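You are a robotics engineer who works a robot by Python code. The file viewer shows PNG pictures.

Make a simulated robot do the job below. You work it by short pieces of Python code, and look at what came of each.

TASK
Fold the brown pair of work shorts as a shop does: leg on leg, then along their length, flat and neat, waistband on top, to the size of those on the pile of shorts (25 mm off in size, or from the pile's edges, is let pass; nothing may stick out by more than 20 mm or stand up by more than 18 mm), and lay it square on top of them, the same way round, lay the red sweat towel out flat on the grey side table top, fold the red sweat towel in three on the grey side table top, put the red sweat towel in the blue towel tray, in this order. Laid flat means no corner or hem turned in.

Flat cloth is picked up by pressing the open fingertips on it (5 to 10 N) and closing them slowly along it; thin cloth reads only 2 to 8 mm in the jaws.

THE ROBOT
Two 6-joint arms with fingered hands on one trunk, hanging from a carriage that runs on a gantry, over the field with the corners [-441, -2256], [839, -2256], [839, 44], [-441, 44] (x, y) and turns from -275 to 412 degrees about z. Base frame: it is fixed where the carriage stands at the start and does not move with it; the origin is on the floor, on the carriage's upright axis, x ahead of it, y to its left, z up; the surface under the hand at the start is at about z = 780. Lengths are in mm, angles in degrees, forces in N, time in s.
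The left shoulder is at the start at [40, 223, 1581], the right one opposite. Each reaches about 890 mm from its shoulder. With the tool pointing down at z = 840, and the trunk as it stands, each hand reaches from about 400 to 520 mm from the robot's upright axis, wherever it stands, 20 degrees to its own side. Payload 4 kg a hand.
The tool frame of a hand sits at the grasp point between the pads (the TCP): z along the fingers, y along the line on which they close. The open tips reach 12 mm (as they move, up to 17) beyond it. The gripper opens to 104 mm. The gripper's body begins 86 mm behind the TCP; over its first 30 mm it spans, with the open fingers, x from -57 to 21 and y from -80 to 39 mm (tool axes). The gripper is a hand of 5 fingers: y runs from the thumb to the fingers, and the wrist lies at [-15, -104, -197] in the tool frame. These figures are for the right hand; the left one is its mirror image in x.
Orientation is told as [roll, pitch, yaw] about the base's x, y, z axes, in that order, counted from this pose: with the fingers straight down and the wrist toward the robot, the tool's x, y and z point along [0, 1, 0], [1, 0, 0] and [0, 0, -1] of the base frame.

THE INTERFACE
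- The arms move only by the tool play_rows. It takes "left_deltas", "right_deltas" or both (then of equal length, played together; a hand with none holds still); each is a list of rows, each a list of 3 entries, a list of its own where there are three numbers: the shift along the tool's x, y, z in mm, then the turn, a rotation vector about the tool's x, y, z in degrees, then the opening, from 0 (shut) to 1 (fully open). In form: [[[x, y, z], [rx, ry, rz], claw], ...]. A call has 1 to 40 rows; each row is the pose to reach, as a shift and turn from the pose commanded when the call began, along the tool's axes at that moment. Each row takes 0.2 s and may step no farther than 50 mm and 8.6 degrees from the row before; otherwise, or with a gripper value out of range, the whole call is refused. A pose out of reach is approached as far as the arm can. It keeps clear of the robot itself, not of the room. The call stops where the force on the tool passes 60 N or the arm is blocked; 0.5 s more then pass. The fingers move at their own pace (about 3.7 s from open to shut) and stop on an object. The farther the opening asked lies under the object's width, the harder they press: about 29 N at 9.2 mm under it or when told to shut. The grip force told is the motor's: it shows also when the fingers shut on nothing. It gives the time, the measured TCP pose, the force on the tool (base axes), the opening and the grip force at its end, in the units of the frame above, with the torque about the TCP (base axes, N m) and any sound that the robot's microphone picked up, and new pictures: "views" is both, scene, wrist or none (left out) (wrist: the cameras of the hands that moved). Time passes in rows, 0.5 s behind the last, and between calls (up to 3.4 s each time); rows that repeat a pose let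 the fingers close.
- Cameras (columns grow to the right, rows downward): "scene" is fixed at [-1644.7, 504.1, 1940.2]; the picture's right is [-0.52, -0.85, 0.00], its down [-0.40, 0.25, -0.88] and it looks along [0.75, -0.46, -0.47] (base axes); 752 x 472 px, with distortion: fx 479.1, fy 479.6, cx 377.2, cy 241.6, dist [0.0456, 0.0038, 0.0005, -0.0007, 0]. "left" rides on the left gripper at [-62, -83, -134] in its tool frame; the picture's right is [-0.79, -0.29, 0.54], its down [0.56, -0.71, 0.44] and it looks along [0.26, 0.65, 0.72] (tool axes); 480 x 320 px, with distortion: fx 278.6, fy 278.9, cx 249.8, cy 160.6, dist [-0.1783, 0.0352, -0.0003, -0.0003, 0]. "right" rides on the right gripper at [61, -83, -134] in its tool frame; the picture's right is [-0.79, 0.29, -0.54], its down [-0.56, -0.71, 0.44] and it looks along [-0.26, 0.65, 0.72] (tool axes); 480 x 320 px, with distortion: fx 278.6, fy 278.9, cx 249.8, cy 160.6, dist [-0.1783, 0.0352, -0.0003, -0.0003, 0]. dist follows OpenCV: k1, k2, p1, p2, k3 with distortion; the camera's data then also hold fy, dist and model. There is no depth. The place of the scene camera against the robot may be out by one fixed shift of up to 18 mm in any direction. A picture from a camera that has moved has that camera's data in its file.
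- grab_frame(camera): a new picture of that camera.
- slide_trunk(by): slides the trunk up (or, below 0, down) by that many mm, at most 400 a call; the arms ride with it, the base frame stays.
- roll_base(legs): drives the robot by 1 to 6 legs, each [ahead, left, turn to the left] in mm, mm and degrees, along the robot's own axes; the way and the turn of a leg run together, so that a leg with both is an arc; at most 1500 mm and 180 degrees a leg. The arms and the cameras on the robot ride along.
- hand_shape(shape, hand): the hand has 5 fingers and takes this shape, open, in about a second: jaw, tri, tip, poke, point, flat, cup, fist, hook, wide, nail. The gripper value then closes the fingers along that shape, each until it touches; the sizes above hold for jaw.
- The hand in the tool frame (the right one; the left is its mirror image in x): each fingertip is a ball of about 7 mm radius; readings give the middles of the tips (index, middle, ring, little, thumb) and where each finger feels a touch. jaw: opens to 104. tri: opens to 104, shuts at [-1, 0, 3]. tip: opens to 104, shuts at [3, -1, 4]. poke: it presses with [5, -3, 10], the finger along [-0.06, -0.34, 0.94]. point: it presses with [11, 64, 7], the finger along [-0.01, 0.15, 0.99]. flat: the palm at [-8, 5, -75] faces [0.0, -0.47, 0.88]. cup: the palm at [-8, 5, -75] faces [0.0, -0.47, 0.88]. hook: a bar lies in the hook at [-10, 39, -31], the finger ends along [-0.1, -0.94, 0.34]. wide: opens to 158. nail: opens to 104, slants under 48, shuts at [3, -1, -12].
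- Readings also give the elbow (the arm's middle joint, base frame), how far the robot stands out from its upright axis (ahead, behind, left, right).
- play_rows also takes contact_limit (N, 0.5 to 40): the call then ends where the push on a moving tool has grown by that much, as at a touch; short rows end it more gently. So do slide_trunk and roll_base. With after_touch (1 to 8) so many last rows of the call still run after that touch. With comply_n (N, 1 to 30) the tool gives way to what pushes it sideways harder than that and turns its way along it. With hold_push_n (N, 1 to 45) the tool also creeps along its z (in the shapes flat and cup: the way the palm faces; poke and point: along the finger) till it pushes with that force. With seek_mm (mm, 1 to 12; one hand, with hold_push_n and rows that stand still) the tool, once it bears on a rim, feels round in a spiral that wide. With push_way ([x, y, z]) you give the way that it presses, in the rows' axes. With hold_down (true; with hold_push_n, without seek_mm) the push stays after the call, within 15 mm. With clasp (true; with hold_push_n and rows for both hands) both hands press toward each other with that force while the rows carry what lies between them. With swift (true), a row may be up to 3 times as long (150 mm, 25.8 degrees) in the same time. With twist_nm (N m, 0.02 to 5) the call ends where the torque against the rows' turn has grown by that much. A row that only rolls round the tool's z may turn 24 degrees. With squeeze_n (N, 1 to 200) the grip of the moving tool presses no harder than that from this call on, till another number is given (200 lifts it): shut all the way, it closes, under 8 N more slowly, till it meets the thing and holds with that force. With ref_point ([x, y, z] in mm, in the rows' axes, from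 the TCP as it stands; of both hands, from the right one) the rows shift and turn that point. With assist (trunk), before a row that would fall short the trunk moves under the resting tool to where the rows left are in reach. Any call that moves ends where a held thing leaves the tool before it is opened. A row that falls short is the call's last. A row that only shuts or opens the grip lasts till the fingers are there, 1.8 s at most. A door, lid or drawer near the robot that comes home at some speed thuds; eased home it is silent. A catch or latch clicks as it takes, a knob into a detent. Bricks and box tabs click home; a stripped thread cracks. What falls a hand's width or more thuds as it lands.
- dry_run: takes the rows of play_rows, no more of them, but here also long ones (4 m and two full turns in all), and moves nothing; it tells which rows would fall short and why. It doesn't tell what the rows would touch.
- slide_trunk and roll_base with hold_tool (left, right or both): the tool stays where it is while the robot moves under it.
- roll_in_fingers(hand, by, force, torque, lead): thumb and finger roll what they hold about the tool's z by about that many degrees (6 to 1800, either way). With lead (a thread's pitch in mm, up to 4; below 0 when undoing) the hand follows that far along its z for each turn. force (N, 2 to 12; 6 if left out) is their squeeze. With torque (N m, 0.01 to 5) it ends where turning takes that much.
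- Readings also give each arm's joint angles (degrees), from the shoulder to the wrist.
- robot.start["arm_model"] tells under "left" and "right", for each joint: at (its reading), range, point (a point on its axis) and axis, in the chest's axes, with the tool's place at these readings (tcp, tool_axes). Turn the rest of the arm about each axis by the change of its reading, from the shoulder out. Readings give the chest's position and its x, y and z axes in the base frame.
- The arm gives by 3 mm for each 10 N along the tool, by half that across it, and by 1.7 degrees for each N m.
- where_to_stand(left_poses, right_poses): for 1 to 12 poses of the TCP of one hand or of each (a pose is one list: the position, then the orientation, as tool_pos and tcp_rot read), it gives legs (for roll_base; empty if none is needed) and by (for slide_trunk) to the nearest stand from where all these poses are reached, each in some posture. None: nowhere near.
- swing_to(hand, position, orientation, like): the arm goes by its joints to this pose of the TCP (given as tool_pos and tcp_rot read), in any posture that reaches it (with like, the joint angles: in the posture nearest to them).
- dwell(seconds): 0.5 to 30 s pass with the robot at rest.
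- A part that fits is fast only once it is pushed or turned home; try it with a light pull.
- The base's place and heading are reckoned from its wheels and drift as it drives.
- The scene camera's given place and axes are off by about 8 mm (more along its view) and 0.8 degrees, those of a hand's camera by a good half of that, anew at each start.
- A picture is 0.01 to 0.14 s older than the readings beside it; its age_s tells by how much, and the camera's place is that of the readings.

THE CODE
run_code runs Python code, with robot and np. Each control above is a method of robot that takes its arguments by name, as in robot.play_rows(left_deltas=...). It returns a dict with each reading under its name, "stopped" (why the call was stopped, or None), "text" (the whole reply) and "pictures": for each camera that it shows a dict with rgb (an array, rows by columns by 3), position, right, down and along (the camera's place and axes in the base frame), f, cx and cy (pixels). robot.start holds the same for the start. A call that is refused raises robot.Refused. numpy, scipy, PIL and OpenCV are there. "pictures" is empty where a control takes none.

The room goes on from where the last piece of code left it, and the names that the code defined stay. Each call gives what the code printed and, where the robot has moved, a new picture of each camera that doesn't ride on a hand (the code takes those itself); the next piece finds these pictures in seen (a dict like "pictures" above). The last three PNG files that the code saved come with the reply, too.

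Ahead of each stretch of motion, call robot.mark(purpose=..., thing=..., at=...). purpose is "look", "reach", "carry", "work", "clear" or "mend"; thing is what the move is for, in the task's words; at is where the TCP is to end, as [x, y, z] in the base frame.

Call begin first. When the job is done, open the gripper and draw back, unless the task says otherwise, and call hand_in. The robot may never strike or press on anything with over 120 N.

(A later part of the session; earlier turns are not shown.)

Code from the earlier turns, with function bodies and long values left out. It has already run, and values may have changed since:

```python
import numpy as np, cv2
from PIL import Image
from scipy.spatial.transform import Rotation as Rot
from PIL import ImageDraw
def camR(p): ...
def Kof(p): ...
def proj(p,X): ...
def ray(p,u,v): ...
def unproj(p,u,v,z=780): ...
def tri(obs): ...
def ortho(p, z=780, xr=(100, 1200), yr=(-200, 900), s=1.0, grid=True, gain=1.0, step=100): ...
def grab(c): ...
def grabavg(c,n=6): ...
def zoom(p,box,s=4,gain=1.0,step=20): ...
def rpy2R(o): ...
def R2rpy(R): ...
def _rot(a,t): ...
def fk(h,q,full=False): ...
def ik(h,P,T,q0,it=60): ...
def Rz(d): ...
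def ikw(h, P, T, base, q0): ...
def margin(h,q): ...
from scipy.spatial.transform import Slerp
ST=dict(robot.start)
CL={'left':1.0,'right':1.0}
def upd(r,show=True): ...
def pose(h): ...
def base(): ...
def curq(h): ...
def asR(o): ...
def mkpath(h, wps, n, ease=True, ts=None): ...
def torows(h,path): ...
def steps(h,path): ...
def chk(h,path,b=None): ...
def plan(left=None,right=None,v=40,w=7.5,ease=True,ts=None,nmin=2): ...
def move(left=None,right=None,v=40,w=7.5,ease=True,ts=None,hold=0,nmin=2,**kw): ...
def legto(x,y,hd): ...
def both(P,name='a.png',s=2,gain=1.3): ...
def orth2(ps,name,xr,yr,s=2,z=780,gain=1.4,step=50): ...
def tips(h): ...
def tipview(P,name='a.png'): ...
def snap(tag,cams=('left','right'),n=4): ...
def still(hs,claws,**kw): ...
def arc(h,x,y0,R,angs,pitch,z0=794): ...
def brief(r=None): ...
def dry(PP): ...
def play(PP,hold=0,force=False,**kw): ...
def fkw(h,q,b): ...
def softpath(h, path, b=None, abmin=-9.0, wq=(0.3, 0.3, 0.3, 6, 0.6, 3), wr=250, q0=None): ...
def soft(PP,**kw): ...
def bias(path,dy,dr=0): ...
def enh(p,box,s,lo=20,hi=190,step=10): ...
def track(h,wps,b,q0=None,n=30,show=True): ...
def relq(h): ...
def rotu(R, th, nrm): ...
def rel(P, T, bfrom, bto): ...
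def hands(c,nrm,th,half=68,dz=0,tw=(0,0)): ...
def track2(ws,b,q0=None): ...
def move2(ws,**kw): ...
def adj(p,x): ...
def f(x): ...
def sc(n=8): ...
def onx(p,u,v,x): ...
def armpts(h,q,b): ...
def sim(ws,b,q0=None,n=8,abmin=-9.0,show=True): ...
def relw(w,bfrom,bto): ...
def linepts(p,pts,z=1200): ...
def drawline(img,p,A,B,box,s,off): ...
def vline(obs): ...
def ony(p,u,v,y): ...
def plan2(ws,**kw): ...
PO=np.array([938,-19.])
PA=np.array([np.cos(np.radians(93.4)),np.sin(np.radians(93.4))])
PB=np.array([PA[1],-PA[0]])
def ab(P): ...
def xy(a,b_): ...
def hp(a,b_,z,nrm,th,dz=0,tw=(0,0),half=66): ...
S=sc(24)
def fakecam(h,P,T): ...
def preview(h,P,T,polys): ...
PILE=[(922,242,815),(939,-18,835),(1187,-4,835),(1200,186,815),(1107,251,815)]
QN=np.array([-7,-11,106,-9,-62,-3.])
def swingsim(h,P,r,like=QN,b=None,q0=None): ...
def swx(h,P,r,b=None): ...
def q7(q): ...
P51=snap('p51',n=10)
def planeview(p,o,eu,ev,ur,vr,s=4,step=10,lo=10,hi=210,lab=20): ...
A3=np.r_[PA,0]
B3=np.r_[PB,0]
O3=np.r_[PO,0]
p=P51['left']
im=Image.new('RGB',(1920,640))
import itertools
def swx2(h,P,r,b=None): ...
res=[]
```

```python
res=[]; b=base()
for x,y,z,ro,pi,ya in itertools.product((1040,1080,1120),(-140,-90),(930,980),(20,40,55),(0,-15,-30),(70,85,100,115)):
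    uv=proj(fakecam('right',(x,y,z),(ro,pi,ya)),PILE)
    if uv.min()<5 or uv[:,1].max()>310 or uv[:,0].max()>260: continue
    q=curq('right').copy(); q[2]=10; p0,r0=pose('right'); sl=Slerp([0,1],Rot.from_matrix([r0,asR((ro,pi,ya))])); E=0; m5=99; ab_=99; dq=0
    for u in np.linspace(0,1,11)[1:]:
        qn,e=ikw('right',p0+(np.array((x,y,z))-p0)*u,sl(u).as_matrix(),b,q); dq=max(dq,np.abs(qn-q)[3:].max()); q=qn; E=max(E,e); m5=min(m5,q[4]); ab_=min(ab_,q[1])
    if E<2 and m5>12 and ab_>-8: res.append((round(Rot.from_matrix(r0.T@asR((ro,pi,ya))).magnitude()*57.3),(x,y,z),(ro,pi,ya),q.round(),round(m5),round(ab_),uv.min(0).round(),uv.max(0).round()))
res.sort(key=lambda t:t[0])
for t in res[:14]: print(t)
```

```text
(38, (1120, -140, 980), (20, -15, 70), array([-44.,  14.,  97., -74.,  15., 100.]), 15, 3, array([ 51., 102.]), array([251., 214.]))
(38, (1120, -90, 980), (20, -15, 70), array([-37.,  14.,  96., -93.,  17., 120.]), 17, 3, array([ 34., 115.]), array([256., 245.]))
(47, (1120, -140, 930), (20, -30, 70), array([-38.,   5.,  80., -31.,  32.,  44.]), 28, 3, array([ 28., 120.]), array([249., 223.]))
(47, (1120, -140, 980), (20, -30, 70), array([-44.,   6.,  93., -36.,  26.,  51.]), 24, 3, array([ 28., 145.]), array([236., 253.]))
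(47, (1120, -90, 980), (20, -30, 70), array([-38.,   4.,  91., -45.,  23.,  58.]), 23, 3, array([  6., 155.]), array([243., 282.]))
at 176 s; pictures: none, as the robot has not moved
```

```python
robot.mark(purpose='clear',thing='brown pair of work shorts',at=[1120,-140,930])
PP=plan(right=[((1120,-140,930),(20,-30,70),0.5)],v=42,w=7)
print(len(PP['right']),dry(PP))
r=play(PP)
P52=snap('p52',n=10); both(P52,'b.png')
```

```text
12 []
t 179.0 stopped None base [825.6, -284.8, 68.4] chest [825.2, -283.4, 1546.6]
  left [760.0, 140.2, 899.6] [0.0, -24.9, 25.1] F [0.1, 0.3, 0.6] w 58.8 g 0.2 q [-14.2, 15.1, 0.0, 85.2, 84.1, -41.8, -87.3]
  right [1119.6, -141.2, 931.6] [20.0, -30.0, 70.0] F [0.1, 0.3, -0.4] w 52.8 g 0.0 q [-38.5, 4.6, 0.0, 80.6, -31.5, 31.6, 43.9]
at 179 s; pictures: scene, b.png
```

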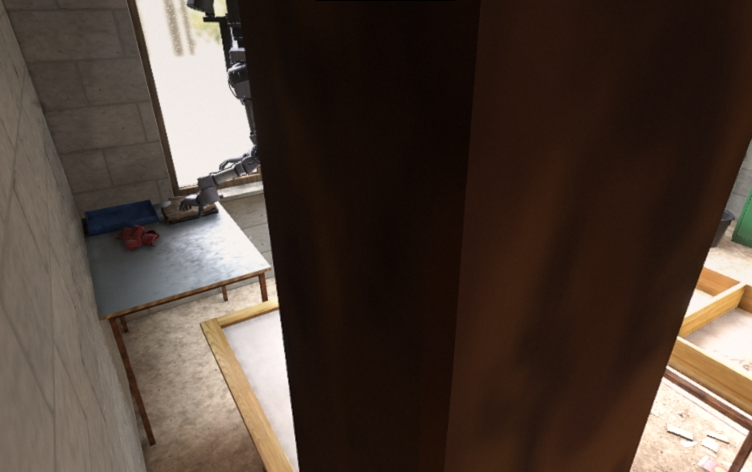

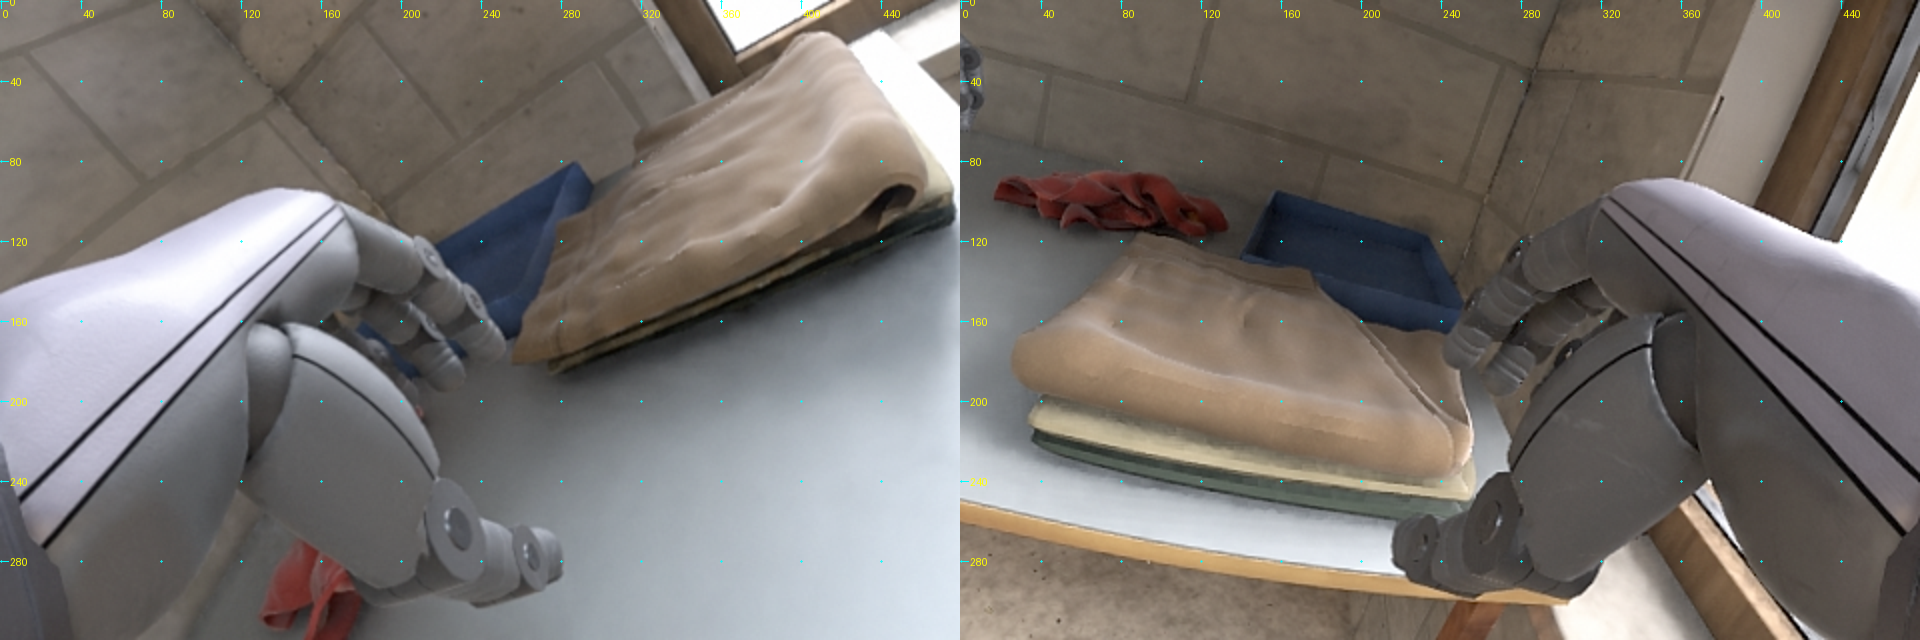

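```python
p=P52['right']; print(p['position'],ab(p['position']))
enh(p,(10,100,270,270),7,10,220,20).save('a.png')
im=Image.new('RGB',(1600,1200))
im.paste(planeview(p,O3+10*A3,B3,[0,0,1],(-30,290),(770,890),5),(0,0))
im.paste(planeview(p,O3+25*A3,B3,[0,0,1],(-30,290),(770,890),5),(0,600)); im.save('b.png')
```

```text
[1060.2 -272.9 1017. ] [-261.  107.]
at 179 s; pictures: a.png, b.png
```

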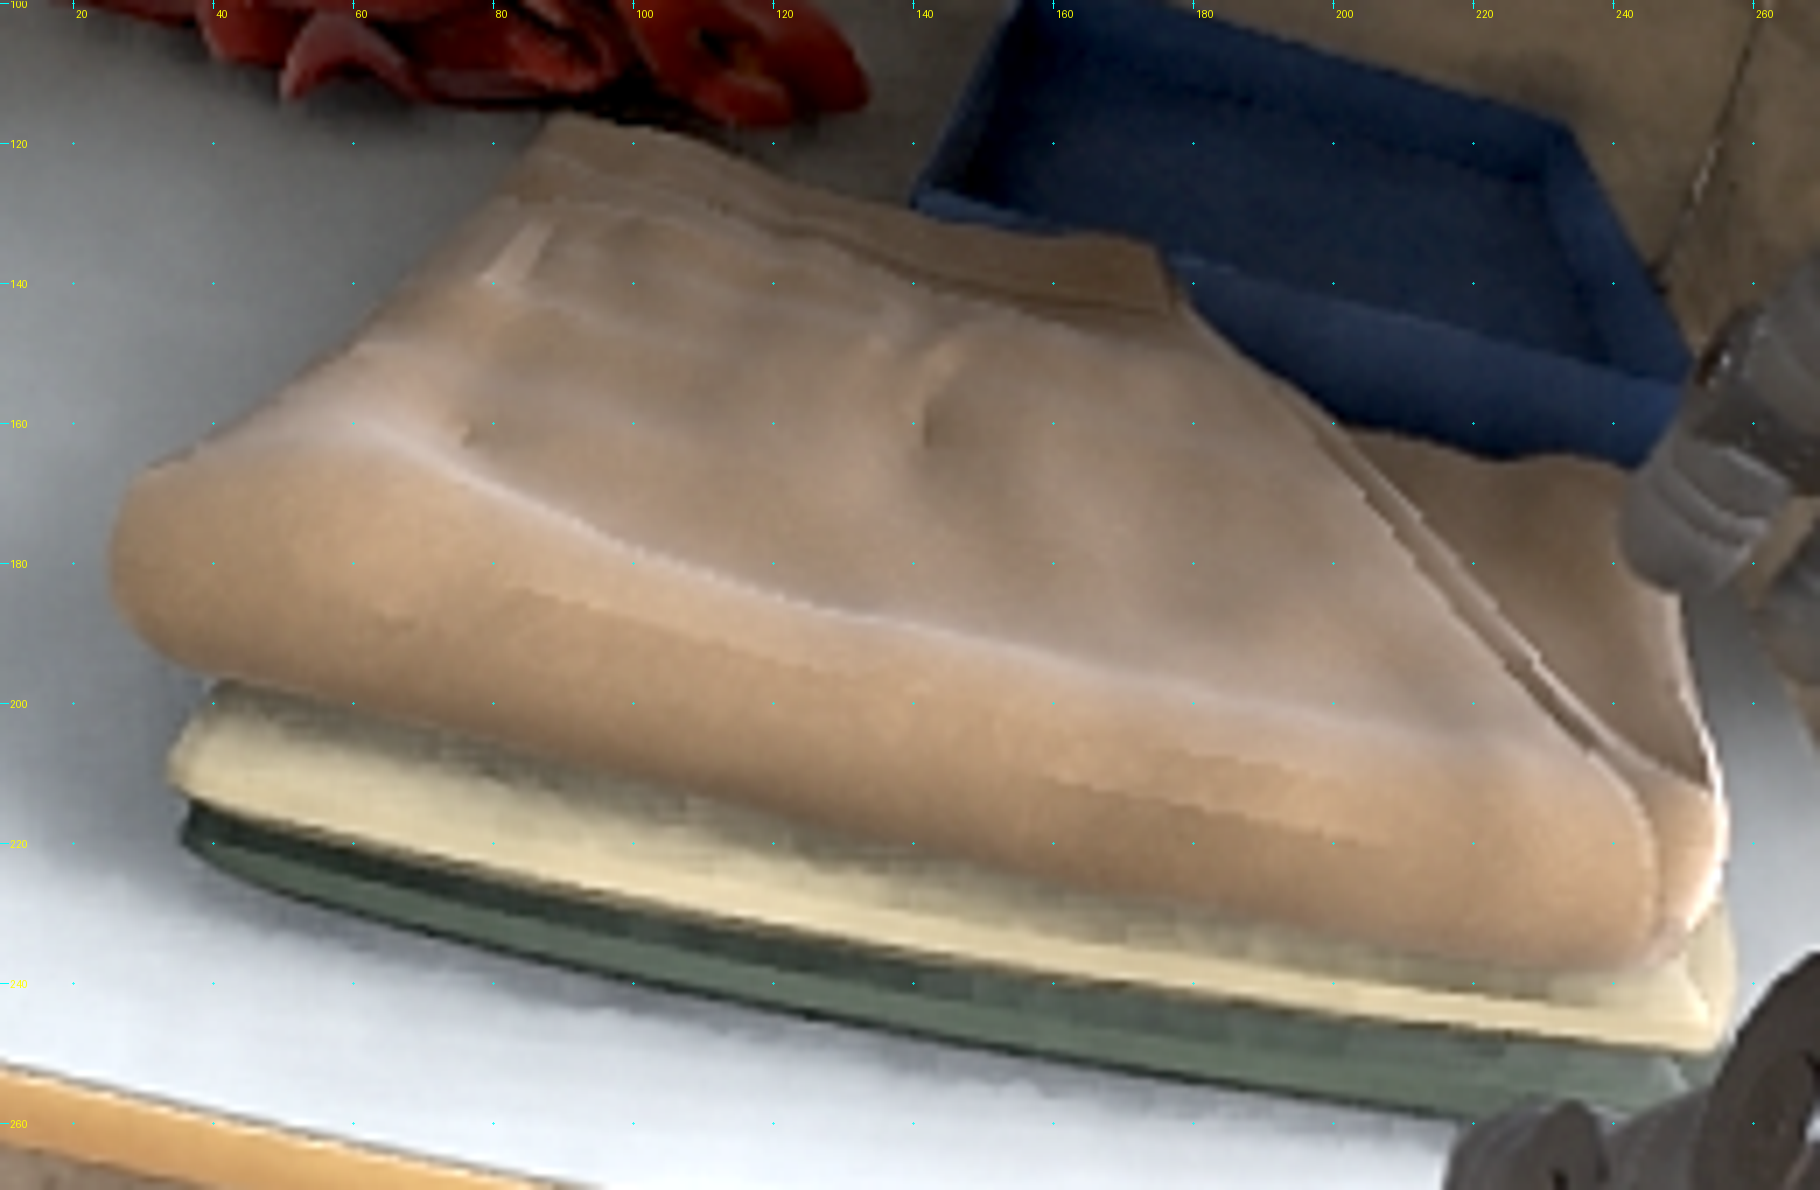

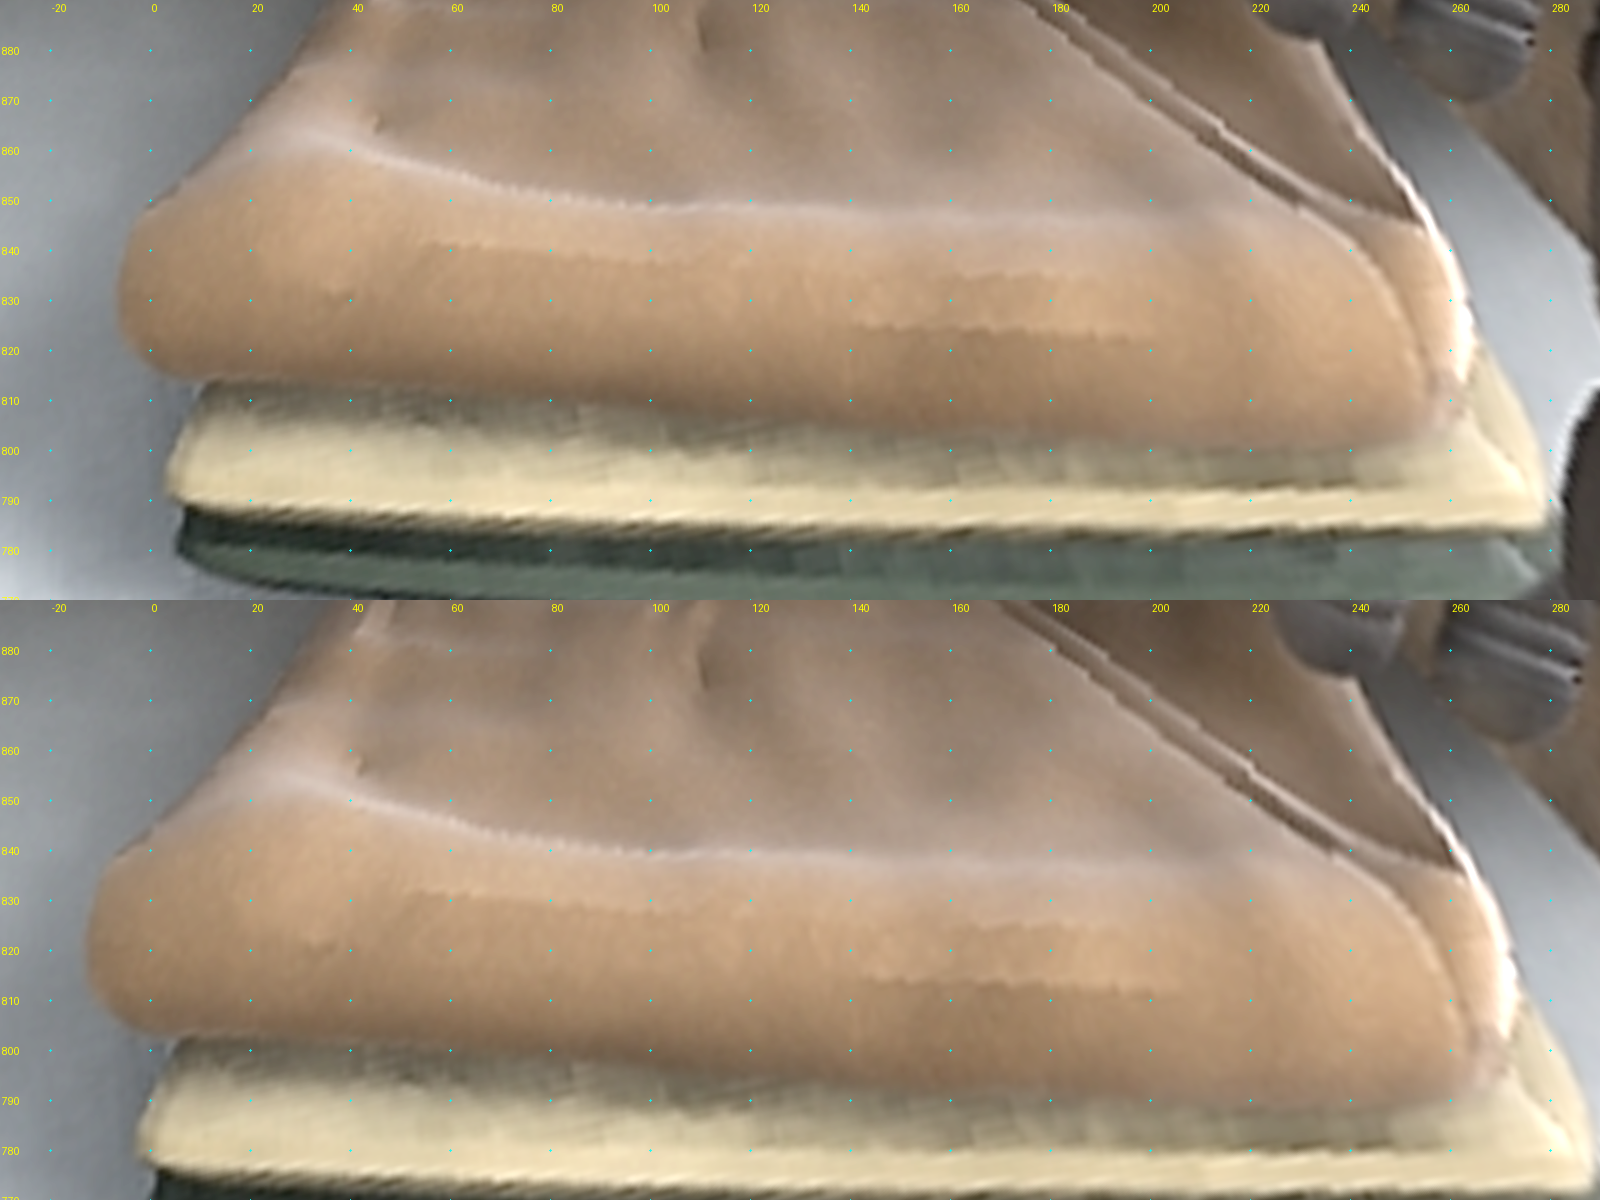

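```python
PALM=np.array([-8,5,-75.]); FD=np.array([0,0.882,0.471]); PN=np.array([0,-0.471,0.882])
def patpose(a,b_,z,pitch=-28.1,yaw=93.4,s=50,roll=0):
    T=rpy2R((roll,pitch,yaw)); c=np.array([-18,5,-75.])+s*FD
    return np.r_[xy(a,b_),z]-T@c,T
for cz in (1400,1440,1470):
    b=(*base()[:3],cz); print(cz)
    q,e=ikw('right',*pose('right'),b,curq('right')); print(' hold R',q.round(),round(e,1)); ql,e=ikw('left',*pose('left'),b,curq('left')); print(' hold L',ql.round(),round(e,1))
    for b_ in (40,135,230):
        for z in (870,812):
            P,T=patpose(28,b_,z); q,e=ikw('right',P,T,b,q); print('  ',b_,z,P.round(),q.round(),round(e,1))
```

```text
1400
 hold R [-54.  11. 113. -44.  16.  65.] 0.0
 hold L [-25.  22. 118.  64. -44. -52.] 0.0
   40 870 [959.  -9. 801.] [-32. -20.  81. -77.  24.  43.] 0.1
   40 812 [959.  -9. 743.] [-26. -18.  67. -57.  25.  23.] 0.0
   135 870 [1054.   -3.  801.] [-27.  -6.  81. -77.  23.  58.] 0.0
   135 812 [1054.   -3.  743.] [-21.  -7.  67. -58.  26.  37.] 0.0
   230 870 [1149.    2.  801.] [-20.   7.  77. -70.  25.  64.] 0.1
   230 812 [1149.    2.  743.] [-15.   4.  62. -56.  29.  45.] 0.0
1440
 hold R [-50.   9. 105. -41.  20.  59.] 0.0
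 hold L [-23.  19. 111.  68. -43. -61.] 0.1
   40 870 [959.  -9. 801.] [-28. -19.  71. -63.  24.  29.] 0.0
   40 812 [959.  -9. 743.] [-20. -17.  54. -44.  29.  11.] 0.0
   135 870 [1054.   -3.  801.] [-23.  -7.  72. -64.  25.  43.] 0.1
   135 812 [1054.   -3.  743.] [-15.  -7.  54. -47.  29.  24.] 0.0
   230 870 [1149.    2.  801.] [-17.   4.  67. -60.  27.  50.] 0.1
   230 812 [1149.    2.  743.] [ -9.   2.  48. -46.  33.  32.] 0.0
1470
 hold R [-47.   7.  99. -38.  23.  54.] 0.0
 hold L [-21.  18. 104.  72. -42. -68.] 0.0
   40 870 [959.  -9. 801.] [-24. -18.  63. -53.  26.  19.] 0.0
   40 812 [959.  -9. 743.] [-14. -16.  43. -34.  33.   2.] 0.0
   135 870 [1054.   -3.  801.] [-19.  -7.  63. -55.  27.  33.] 0.1
   135 812 [1054.   -3.  743.] [-10.  -7.  42. -38.  34.  15.] 0.0
   230 870 [1149.    2.  801.] [-13.   3.  58. -53.  30.  41.] 0.1
   230 812 [1149.    2.  743.] [ -3.   2.  34. -39.  39.  23.] 0.0
at 179 s; pictures: none, as the robot has not moved
```

```python
b=(*base()[:3],1440); q=np.array([-50,9,105,-41,20,59.])
for b_,yaw in ((45,125),(45,135),(135,115),(225,100)):
    for z in (875,812):
        P,T=patpose(28,b_,z,yaw=yaw); q,e=ikw('right',P,T,b,q); print('  ',b_,yaw,z,P.round(),q.round(),round(e,1),'cam',(P+T@[61,-83,-134]).round())
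robot.mark(purpose='reach',thing='brown pair of work shorts',at=[float(x) for x in patpose(28,45,875,yaw=128)[0]])
r=upd(robot.slide_trunk(by=-107,hold_tool='both'))
r=upd(robot.hand_shape(shape='flat',hand='right')); CL['right']=1.0
print(ST['right_fingertips']); print(r['text'][:1500])
```

```text
45 125 875 [977. -14. 806.] [-19.  -2.  69. -92.  48.  58.] 0.0 cam [1006. -161.  886.]
   45 125 812 [977. -14. 743.] [-11.  -3.  48. -81.  48.  40.] 0.0 cam [1006. -161.  823.]
   45 135 875 [982. -15. 806.] [-14.   1.  65. -96.  57.  59.] 0.0 cam [1035. -154.  886.]
   45 135 812 [982. -15. 743.] [ -6.  -0.  43. -88.  56.  42.] 0.0 cam [1035. -154.  823.]
   135 115 875 [1063.   -8.  806.] [-17.   4.  67. -80.  43.  58.] 0.1 cam [1065. -157.  886.]
   135 115 812 [1063.   -8.  743.] [ -9.   2.  46. -69.  46.  40.] 0.0 cam [1065. -157.  823.]
   225 100 875 [1147.    0.  806.] [-16.   7.  66. -66.  33.  55.] 0.0 cam [1110. -144.  886.]
   225 100 812 [1147.    0.  743.] [ -7.   5.  45. -53.  39.  36.] 0.0 cam [1110. -144.  823.]
t 181.2 stopped None base [825.6, -284.8, 68.4] chest [825.2, -283.3, 1441.1]
  left [759.6, 139.8, 900.2] [0.0, -24.9, 25.1] F [0.1, 0.4, 0.3] w 58.8 g 0.0 q [-22.6, 19.2, 0.0, 110.5, 68.5, -42.9, -61.3]
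  right [1119.8, -140.1, 931.4] [19.9, -29.9, 70.1] F [-0.1, 0.3, -0.8] w 52.8 g 0.1 q [-50.0, 8.7, 0.0, 105.2, -41.2, 20.0, 58.9]
t 182.1 stopped None base [825.6, -284.8, 68.4] chest [825.2, -283.3, 1441.1]
  left [759.8, 139.9, 900.0] [0.0, -25.0, 25.1] F [0.2, 0.2, 0.3] w 58.8 g 0.0 q [-22.6, 19.2, 0.0, 110.4, 68.6, -42.9, -61.4]
  right [1119.7, -140.0, 931.2] [19.9, -29.9, 70.1] F [-0.1, 0.2, -0.6] w 96.0 g 0.1 q [-49.9, 8.7, 0.0, 105.1, -41.1, 20.1, 58.9]
[[15.8, 94.3, -22.0], [-10.3, 99.3, -12.7], [-34.5, 94.3, -20.6], [-57.9, 69.5, -30.4], [46.3, 53.0, -45.1]]
t: 182.1
left_tool_pos: [759.8, 139.9, 900.0]
left_tcp_rot: [0.0, -25.0, 25.1]
left_contact_force: [0.2, 0.2, 0.3]
left_wrist_torque: [-0.02, 0.05, -0.03]
left_grip_width: 58.8
left_grasp_force: 0.0
left_shape: jaw
left_fingertips: [[-9.5, 37.2, 4.4], [9.7, 36.4, 4.4], [28.9, 36.7, 0.5], [50.9, 37.0, -12.3], [0.5, -37.8, 2.8]]
left_joint angles: [-22.6, 19.2, 0.0, 110.4, 68.6, -42.9, -61.4]
left_elbow: [492.0, -213.0, 1129.0]
right_tool_pos: [1119.7, -140.0, 931.2]
right_tcp_rot: [19.9, -29.9, 70.1]
right_contact_force: [-0.1, 0.2, -0.6]
right_wrist_torque: [0.04, -0.02, -0.01]
right_grip_width: 96.0
right_grasp_force: 0.1
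right_shape: flat
right_fingertips: [[15.8, 94.3, -22.0], [-10.3, 99.3, -12.7], [-34.5, 94.3, -20.6], [-57.9, 69.5, -30.4], [46.3, 53.0, -45.1]]
right_joint angles: [-49.9, 8.7, 0.0, 105.1, -41.1, 20.1, 58.9]
right_elbow: [1007.0, -571.0, 1199.0]
trunk travel left (down, up): [-613.0, 187.0]
robot x, y, heading: [825.6, -284.8, 68.4]
stands out: [440.0, 270.0, 410.0, 360.0]
chest position: [825.2, -283.3, 1441.1]
chest axes: [[0.3674, 0.93, 0.0], [-0.93, 0.3674, 0.0], [0.0, 0.0, 1.0]]
at 182 s; pictures: scene
```

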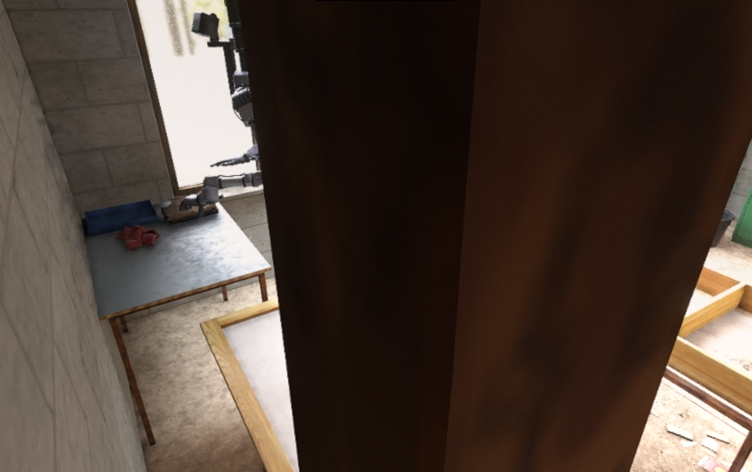

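```python
def patpose(a,b_,z,pitch=-36,yaw=93.4,s=55,roll=0):
    T=rpy2R((roll,pitch,yaw)); c=np.array([-16,5,-75.])+s*FD+5*PN
    return np.r_[xy(a,b_),z]-T@c,T
P1,T1=patpose(32,42,885,yaw=120); P2,_=patpose(32,42,826,yaw=120)
robot.mark(purpose='work',thing='brown pair of work shorts',at=[float(x) for x in P2])
PP=plan(right=[(P1+[10,-10,5],T1,1.0),(P2,T1,1.0)],v=32,w=7); print(len(PP['right']),dry(PP))
r=play(PP)
_,R_=pose('right')
r=still(['right'],[None]*6,hold_push_n=12,push_way=[float(x) for x in R_.T@[0,0,-1]])
print(tips('right').round(), 'contact z',(pose('right')[0]+pose('right')[1]@(np.array([-16,5,-75.])+55*FD+5*PN)).round())
P53=snap('p53',n=6); enh(P53['left'],(240,0,480,180),6,10,210,20).save('a.png')
```

```text
13 []
t 185.2 stopped None base [825.6, -284.8, 68.4] chest [825.2, -283.4, 1441.1]
  left [759.9, 140.0, 899.8] [0.0, -24.9, 25.1] F [0.1, 0.3, 0.5] w 58.8 g 0.0 q [-22.6, 19.1, 0.0, 110.4, 68.5, -42.9, -61.3]
  right [971.1, -5.7, 760.0] [0.3, -36.2, 119.6] F [0.4, 0.3, 0.0] w 96.0 g 0.1 q [-11.3, -4.9, 0.0, 45.4, -68.4, 51.8, 30.9]
t 186.9 stopped None base [825.6, -284.8, 68.4] chest [825.3, -283.3, 1441.1]
  left [760.0, 140.2, 899.8] [0.0, -25.0, 25.1] F [0.2, 0.7, 0.5] w 58.8 g 0.0 q [-22.6, 19.1, 0.0, 110.4, 68.5, -42.9, -61.4]
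  right [972.3, -5.3, 744.1] [-0.3, -36.4, 119.9] F [0.3, -0.2, 4.4] w 0.0 g 0.0 q [-8.0, -4.9, 0.0, 37.7, -64.9, 53.5, 25.1]
[[ 928.   41.  821.]
 [ 944.   63.  822.]
 [ 971.   67.  822.]
 [1004.   58.  819.]
 [ 927.  -11.  816.]] contact z [979.  15. 810.]
at 187 s; pictures: scene, a.png
```

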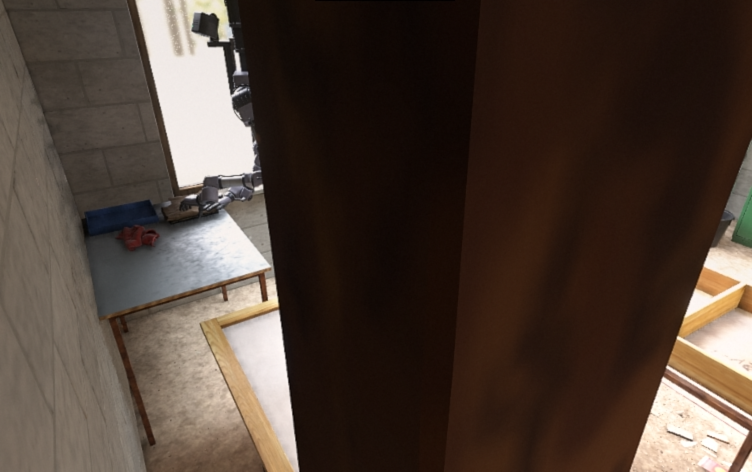

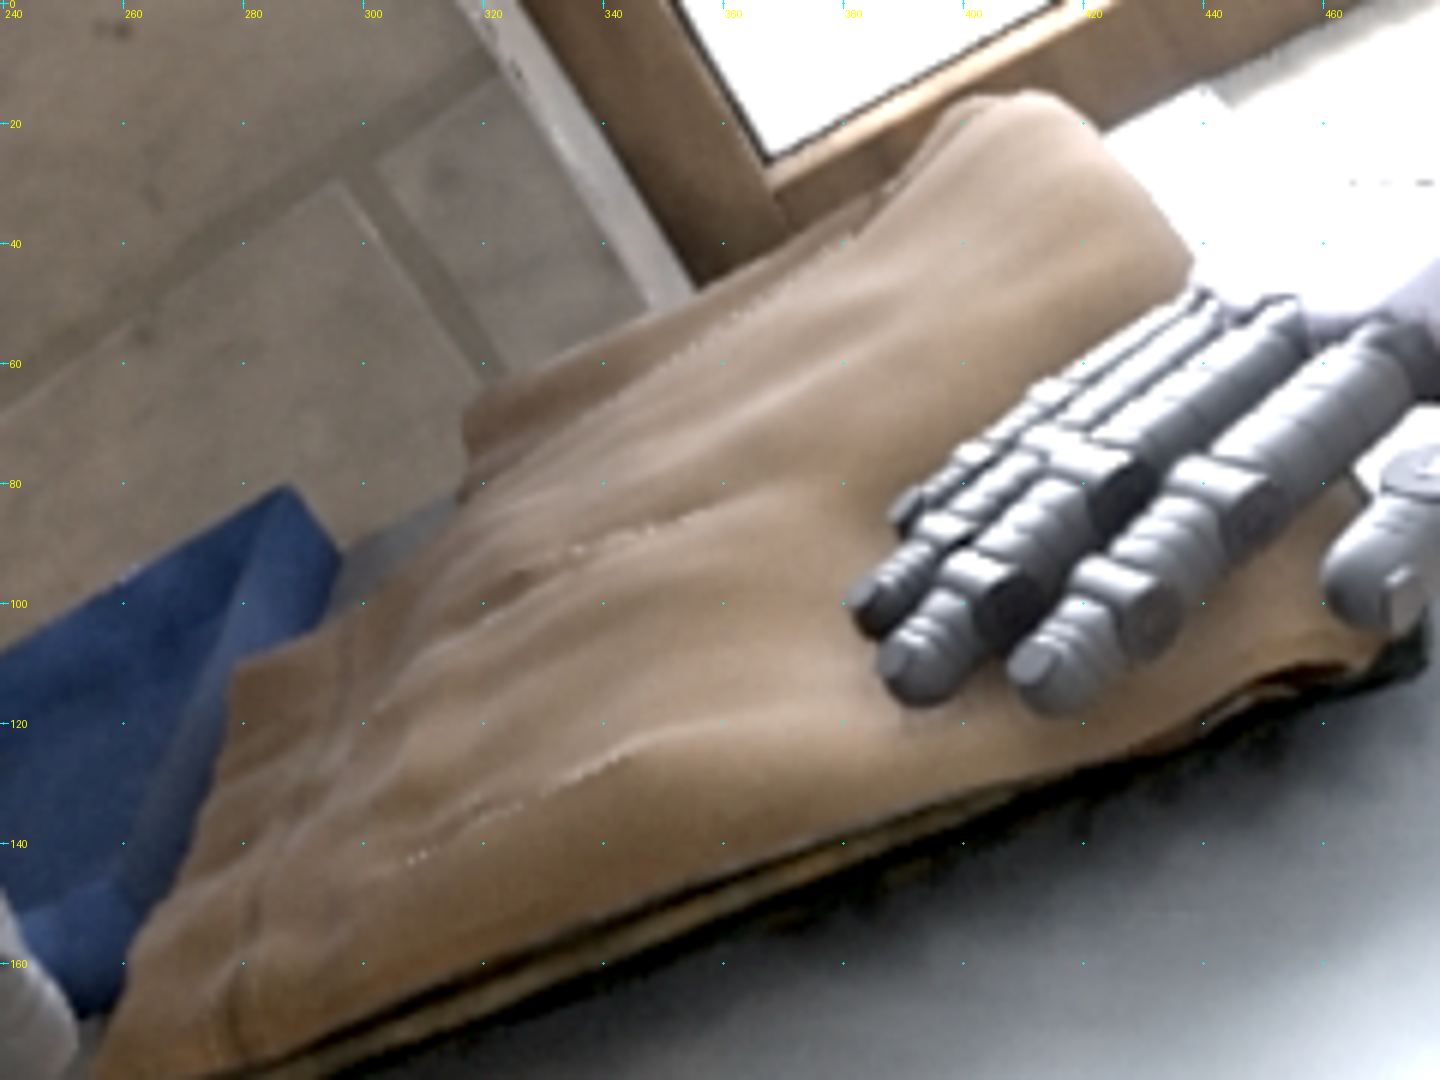

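```python
_,R_=pose('right')
r=still(['right'],[None]*6,hold_push_n=13,push_way=[float(x) for x in R_.T@[0,0,-1]])
print(ST.get('right_mean force'),[ (k,v) for k,v in r.items() if 'touch' in k])
p0,_=pose('right')
P1,T1=patpose(30,130,885,yaw=110)
robot.mark(purpose='work',thing='brown pair of work shorts',at=[float(x) for x in P1])
PP=plan(right=[(p0+[4,0,55],None,1.0),(P1,T1,1.0)],v=30,w=7); print(len(PP['right']),dry(PP))
r=play(PP)
P54=snap('p54',n=8); im=Image.new('RGB',(1440,1500))
im.paste(enh(P54['left'],(240,0,480,125),6,10,210,20),(0,0)); im.paste(enh(P52['left'],(240,0,480,125),6,10,210,20),(0,750)); im.save('a.png')
```

```text
t 188.8 stopped None base [825.6, -284.8, 68.4] chest [825.3, -283.2, 1441.2]
  left [760.1, 140.3, 899.8] [0.0, -25.0, 25.1] F [-0.3, 0.6, 0.5] w 58.8 g 0.0 q [-22.6, 19.1, 0.0, 110.3, 68.5, -42.9, -61.4]
  right [972.3, -4.4, 737.5] [-0.7, -36.8, 120.2] F [-0.3, -0.5, 9.5] w 0.0 g 0.0 q [-6.2, -5.0, 0.0, 33.6, -63.0, 54.6, 22.0]
[-0.08, -0.14, 6.87] []
7 []
t 190.8 stopped None base [825.6, -284.8, 68.4] chest [825.3, -283.3, 1441.1]
  left [760.0, 140.2, 899.9] [0.0, -25.0, 25.1] F [0.2, 0.6, 0.8] w 58.8 g 0.1 q [-22.6, 19.1, 0.0, 110.4, 68.5, -42.9, -61.3]
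  right [1055.7, -0.9, 814.7] [1.0, -35.3, 109.7] F [0.0, 0.4, -0.8] w 0.0 g 0.1 q [-17.7, 1.1, 0.0, 65.0, -67.3, 43.9, 46.8]
at 191 s; pictures: scene, a.png
```

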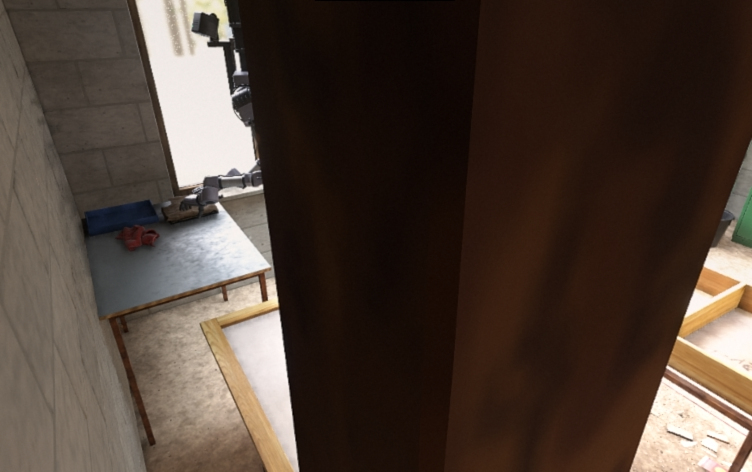

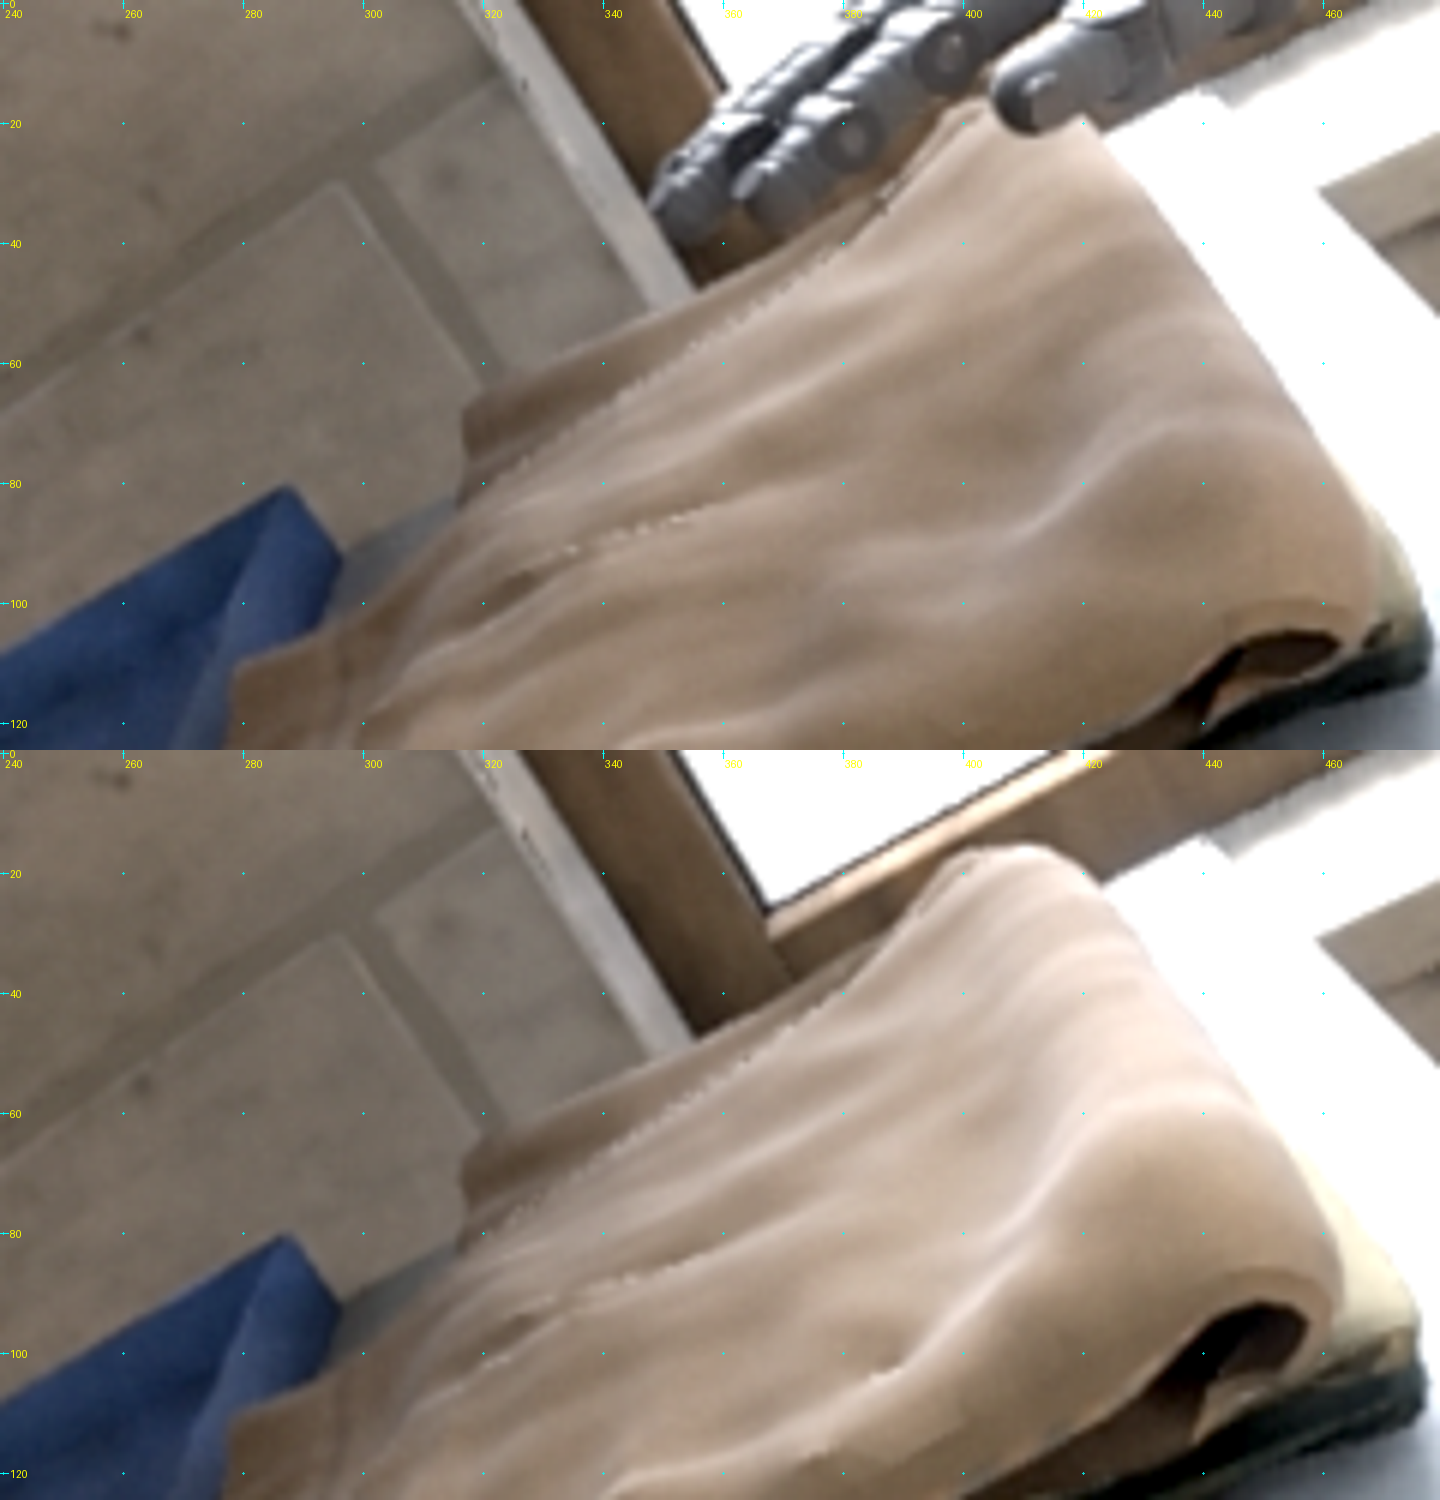

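```python
def cpt():
    p,R=pose('right'); return p+R@(np.array([-16,5,-75.])+55*FD+5*PN)
def press(n=7,F=14):
    _,R_=pose('right'); r=still(['right'],[None]*n,hold_push_n=F,push_way=[float(x) for x in R_.T@[0,0,-1]]); print('contact',cpt().round(),ab(cpt()))
P2,T1=patpose(28,130,811,yaw=110)
robot.mark(purpose='work',thing='brown pair of work shorts',at=[float(x) for x in P2])
r=play(plan(right=[(P2,T1,1.0)],v=18,w=7)); press()
p0,_=pose('right')
P1,T1=patpose(25,222,868,yaw=100); P2,_=patpose(25,222,812,yaw=100)
robot.mark(purpose='work',thing='brown pair of work shorts',at=[float(x) for x in P2])
PP=plan(right=[(p0+[3,0,55],None,1.0),(P1,T1,1.0),(P2,T1,1.0)],v=26,w=7); print(len(PP['right']),dry(PP))
r=play(PP); press()
P55=snap('p55',cams=('left',),n=6); enh(P55['left'],(240,0,480,180),6,10,210,20).save('a.png')
```

```text
t 192.5 stopped None base [825.6, -284.8, 68.4] chest [825.3, -283.3, 1441.2]
  left [760.1, 140.1, 899.8] [0.0, -25.0, 25.1] F [-0.1, 0.4, 0.6] w 58.8 g 0.2 q [-22.6, 19.1, 0.0, 110.4, 68.5, -42.9, -61.4]
  right [1056.7, -2.3, 746.4] [-0.6, -36.0, 110.1] F [0.5, -0.1, 3.2] w 0.0 g 0.0 q [-7.7, -0.5, 0.0, 39.6, -54.2, 50.7, 25.8]
t 194.2 stopped None base [825.6, -284.8, 68.4] chest [825.4, -283.2, 1441.1]
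  left [760.3, 140.3, 899.8] [0.0, -25.0, 25.1] F [0.2, 0.4, 0.5] w 58.8 g 0.1 q [-22.6, 19.1, 0.0, 110.3, 68.5, -42.9, -61.4]
  right [1057.0, -1.3, 740.0] [-0.5, -36.8, 110.1] F [0.0, -0.6, 11.5] w 96.0 g 0.0 q [-5.5, -0.6, 0.0, 34.8, -52.1, 53.0, 22.9]
contact [1067.   17.  807.] [ 29. 131.]
16 []
t 197.9 stopped None base [825.6, -284.8, 68.4] chest [825.4, -283.2, 1441.2]
  left [760.2, 140.3, 899.8] [0.0, -25.0, 25.1] F [0.5, 0.5, 0.6] w 58.8 g 0.1 q [-22.6, 19.1, 0.0, 110.3, 68.5, -42.9, -61.4]
  right [1145.4, 1.2, 744.5] [-0.2, -35.6, 100.2] F [-0.3, -0.3, 6.8] w 96.0 g 0.0 q [-3.9, 4.0, 0.0, 35.5, -42.8, 49.3, 25.0]
t 199.8 stopped None base [825.6, -284.8, 68.4] chest [825.4, -283.0, 1441.1]
  left [760.2, 140.6, 899.9] [0.0, -25.0, 25.1] F [0.0, 0.3, 0.6] w 58.8 g 0.1 q [-22.6, 19.1, 0.0, 110.3, 68.5, -42.9, -61.4]
  right [1145.4, 1.7, 738.8] [0.3, -36.0, 99.9] F [-1.1, -0.5, 12.6] w 96.0 g 0.1 q [-1.9, 4.0, 0.0, 31.1, -41.6, 51.5, 23.4]
contact [1159.   19.  805.] [ 25. 223.]
at 200 s; pictures: scene, a.png
```

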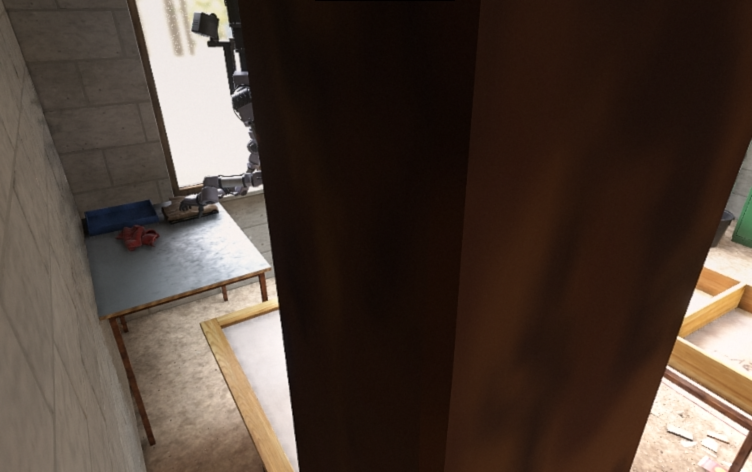

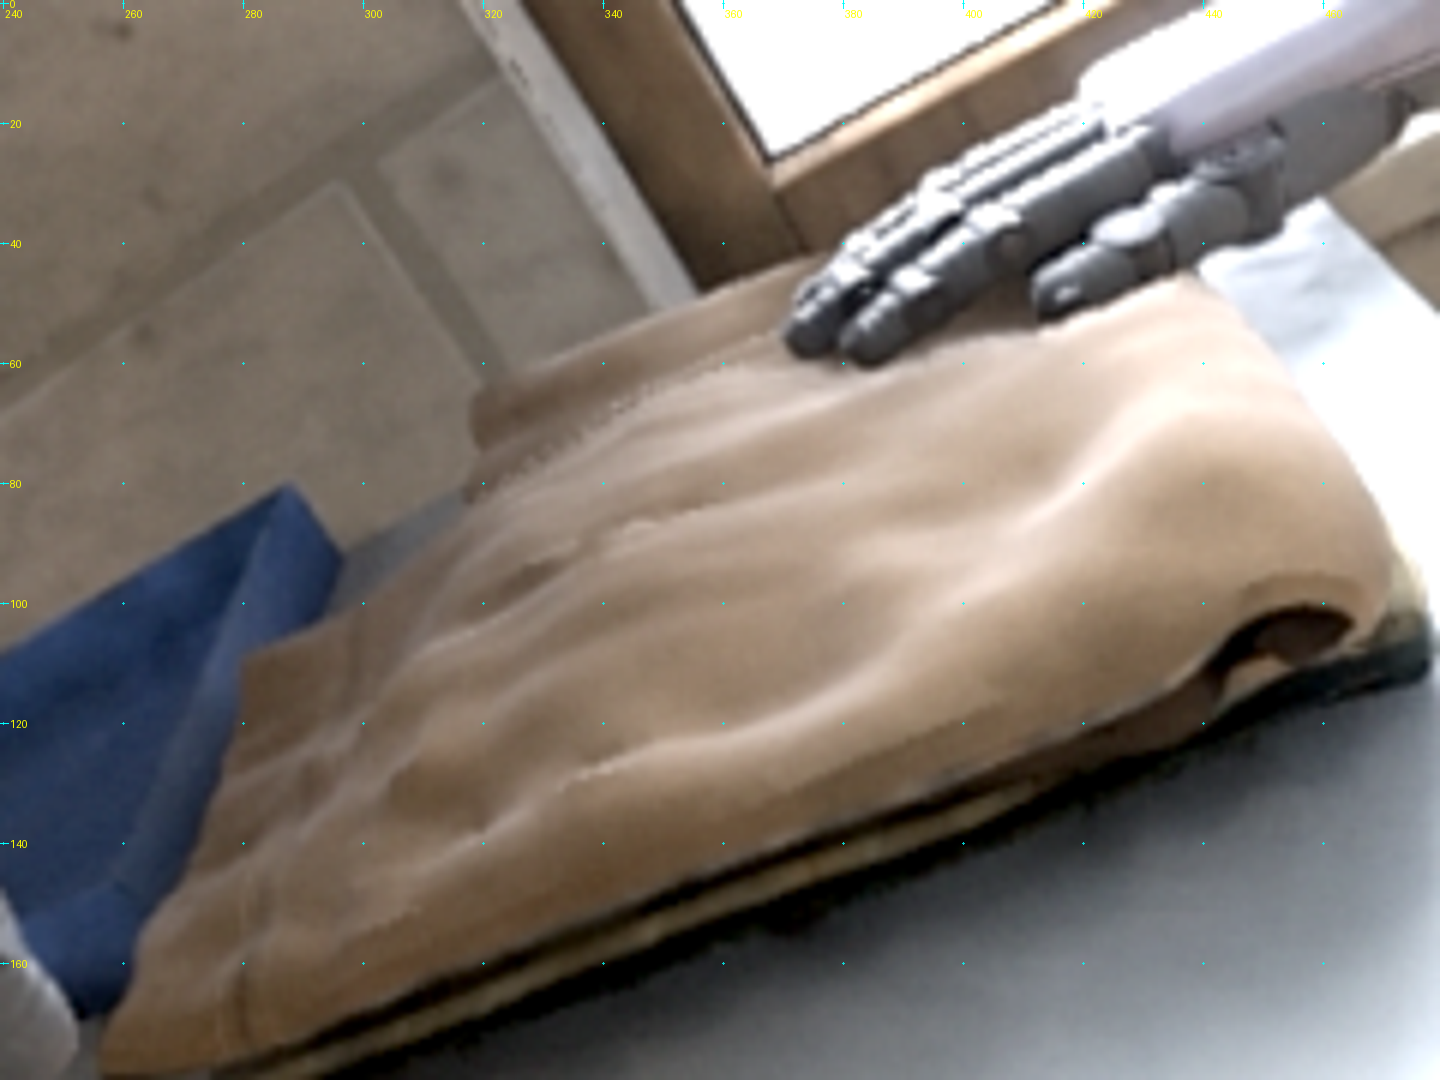

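```python
brief()
p0,_=pose('right')
robot.mark(purpose='clear',thing='brown pair of work shorts',at=[1130,-110,900])
PP=plan(right=[(p0+[0,-3,55],None,1.0),((1130,-110,900),(15,-30,78),1.0)],v=36,w=7); print(len(PP['right']),dry(PP))
r=play(PP)
P56=snap('p56',n=10); both(P56,'b.png')
im=Image.new('RGB',(1600,1200))
im.paste(planeview(P56['left'],O3,-A3,[0,0,1],(-290,30),(770,890),5),(0,0))
im.paste(planeview(P56['left'],O3+240*B3,-A3,[0,0,1],(-290,30),(770,890),5),(0,600)); im.save('a.png')
```

```text
t 199.8 stopped None base [825.6, -284.8, 68.4] chest [825.4, -283.0, 1441.1]
  left [760.2, 140.6, 899.9] [0.0, -25.0, 25.1] F [0.0, 0.3, 0.6] w 58.8 g 0.1 q [-22.6, 19.1, 0.0, 110.3, 68.5, -42.9, -61.4]
  right [1145.4, 1.7, 738.8] [0.3, -36.0, 99.9] F [-1.1, -0.5, 12.6] w 96.0 g 0.1 q [-1.9, 4.0, 0.0, 31.1, -41.6, 51.5, 23.4]
8 []
t 201.9 stopped None base [825.6, -284.8, 68.4] chest [825.3, -283.3, 1441.1]
  left [760.0, 140.1, 899.9] [0.0, -25.0, 25.1] F [0.3, 0.7, 0.2] w 58.8 g 0.0 q [-22.6, 19.1, 0.0, 110.4, 68.5, -42.9, -61.3]
  right [1127.6, -110.2, 896.4] [14.3, -29.1, 78.2] F [0.0, 0.6, -0.7] w 0.0 g 0.0 q [-41.8, 9.7, 0.0, 96.6, -51.2, 22.2, 63.5]
at 202 s; pictures: scene, b.png, a.png
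```

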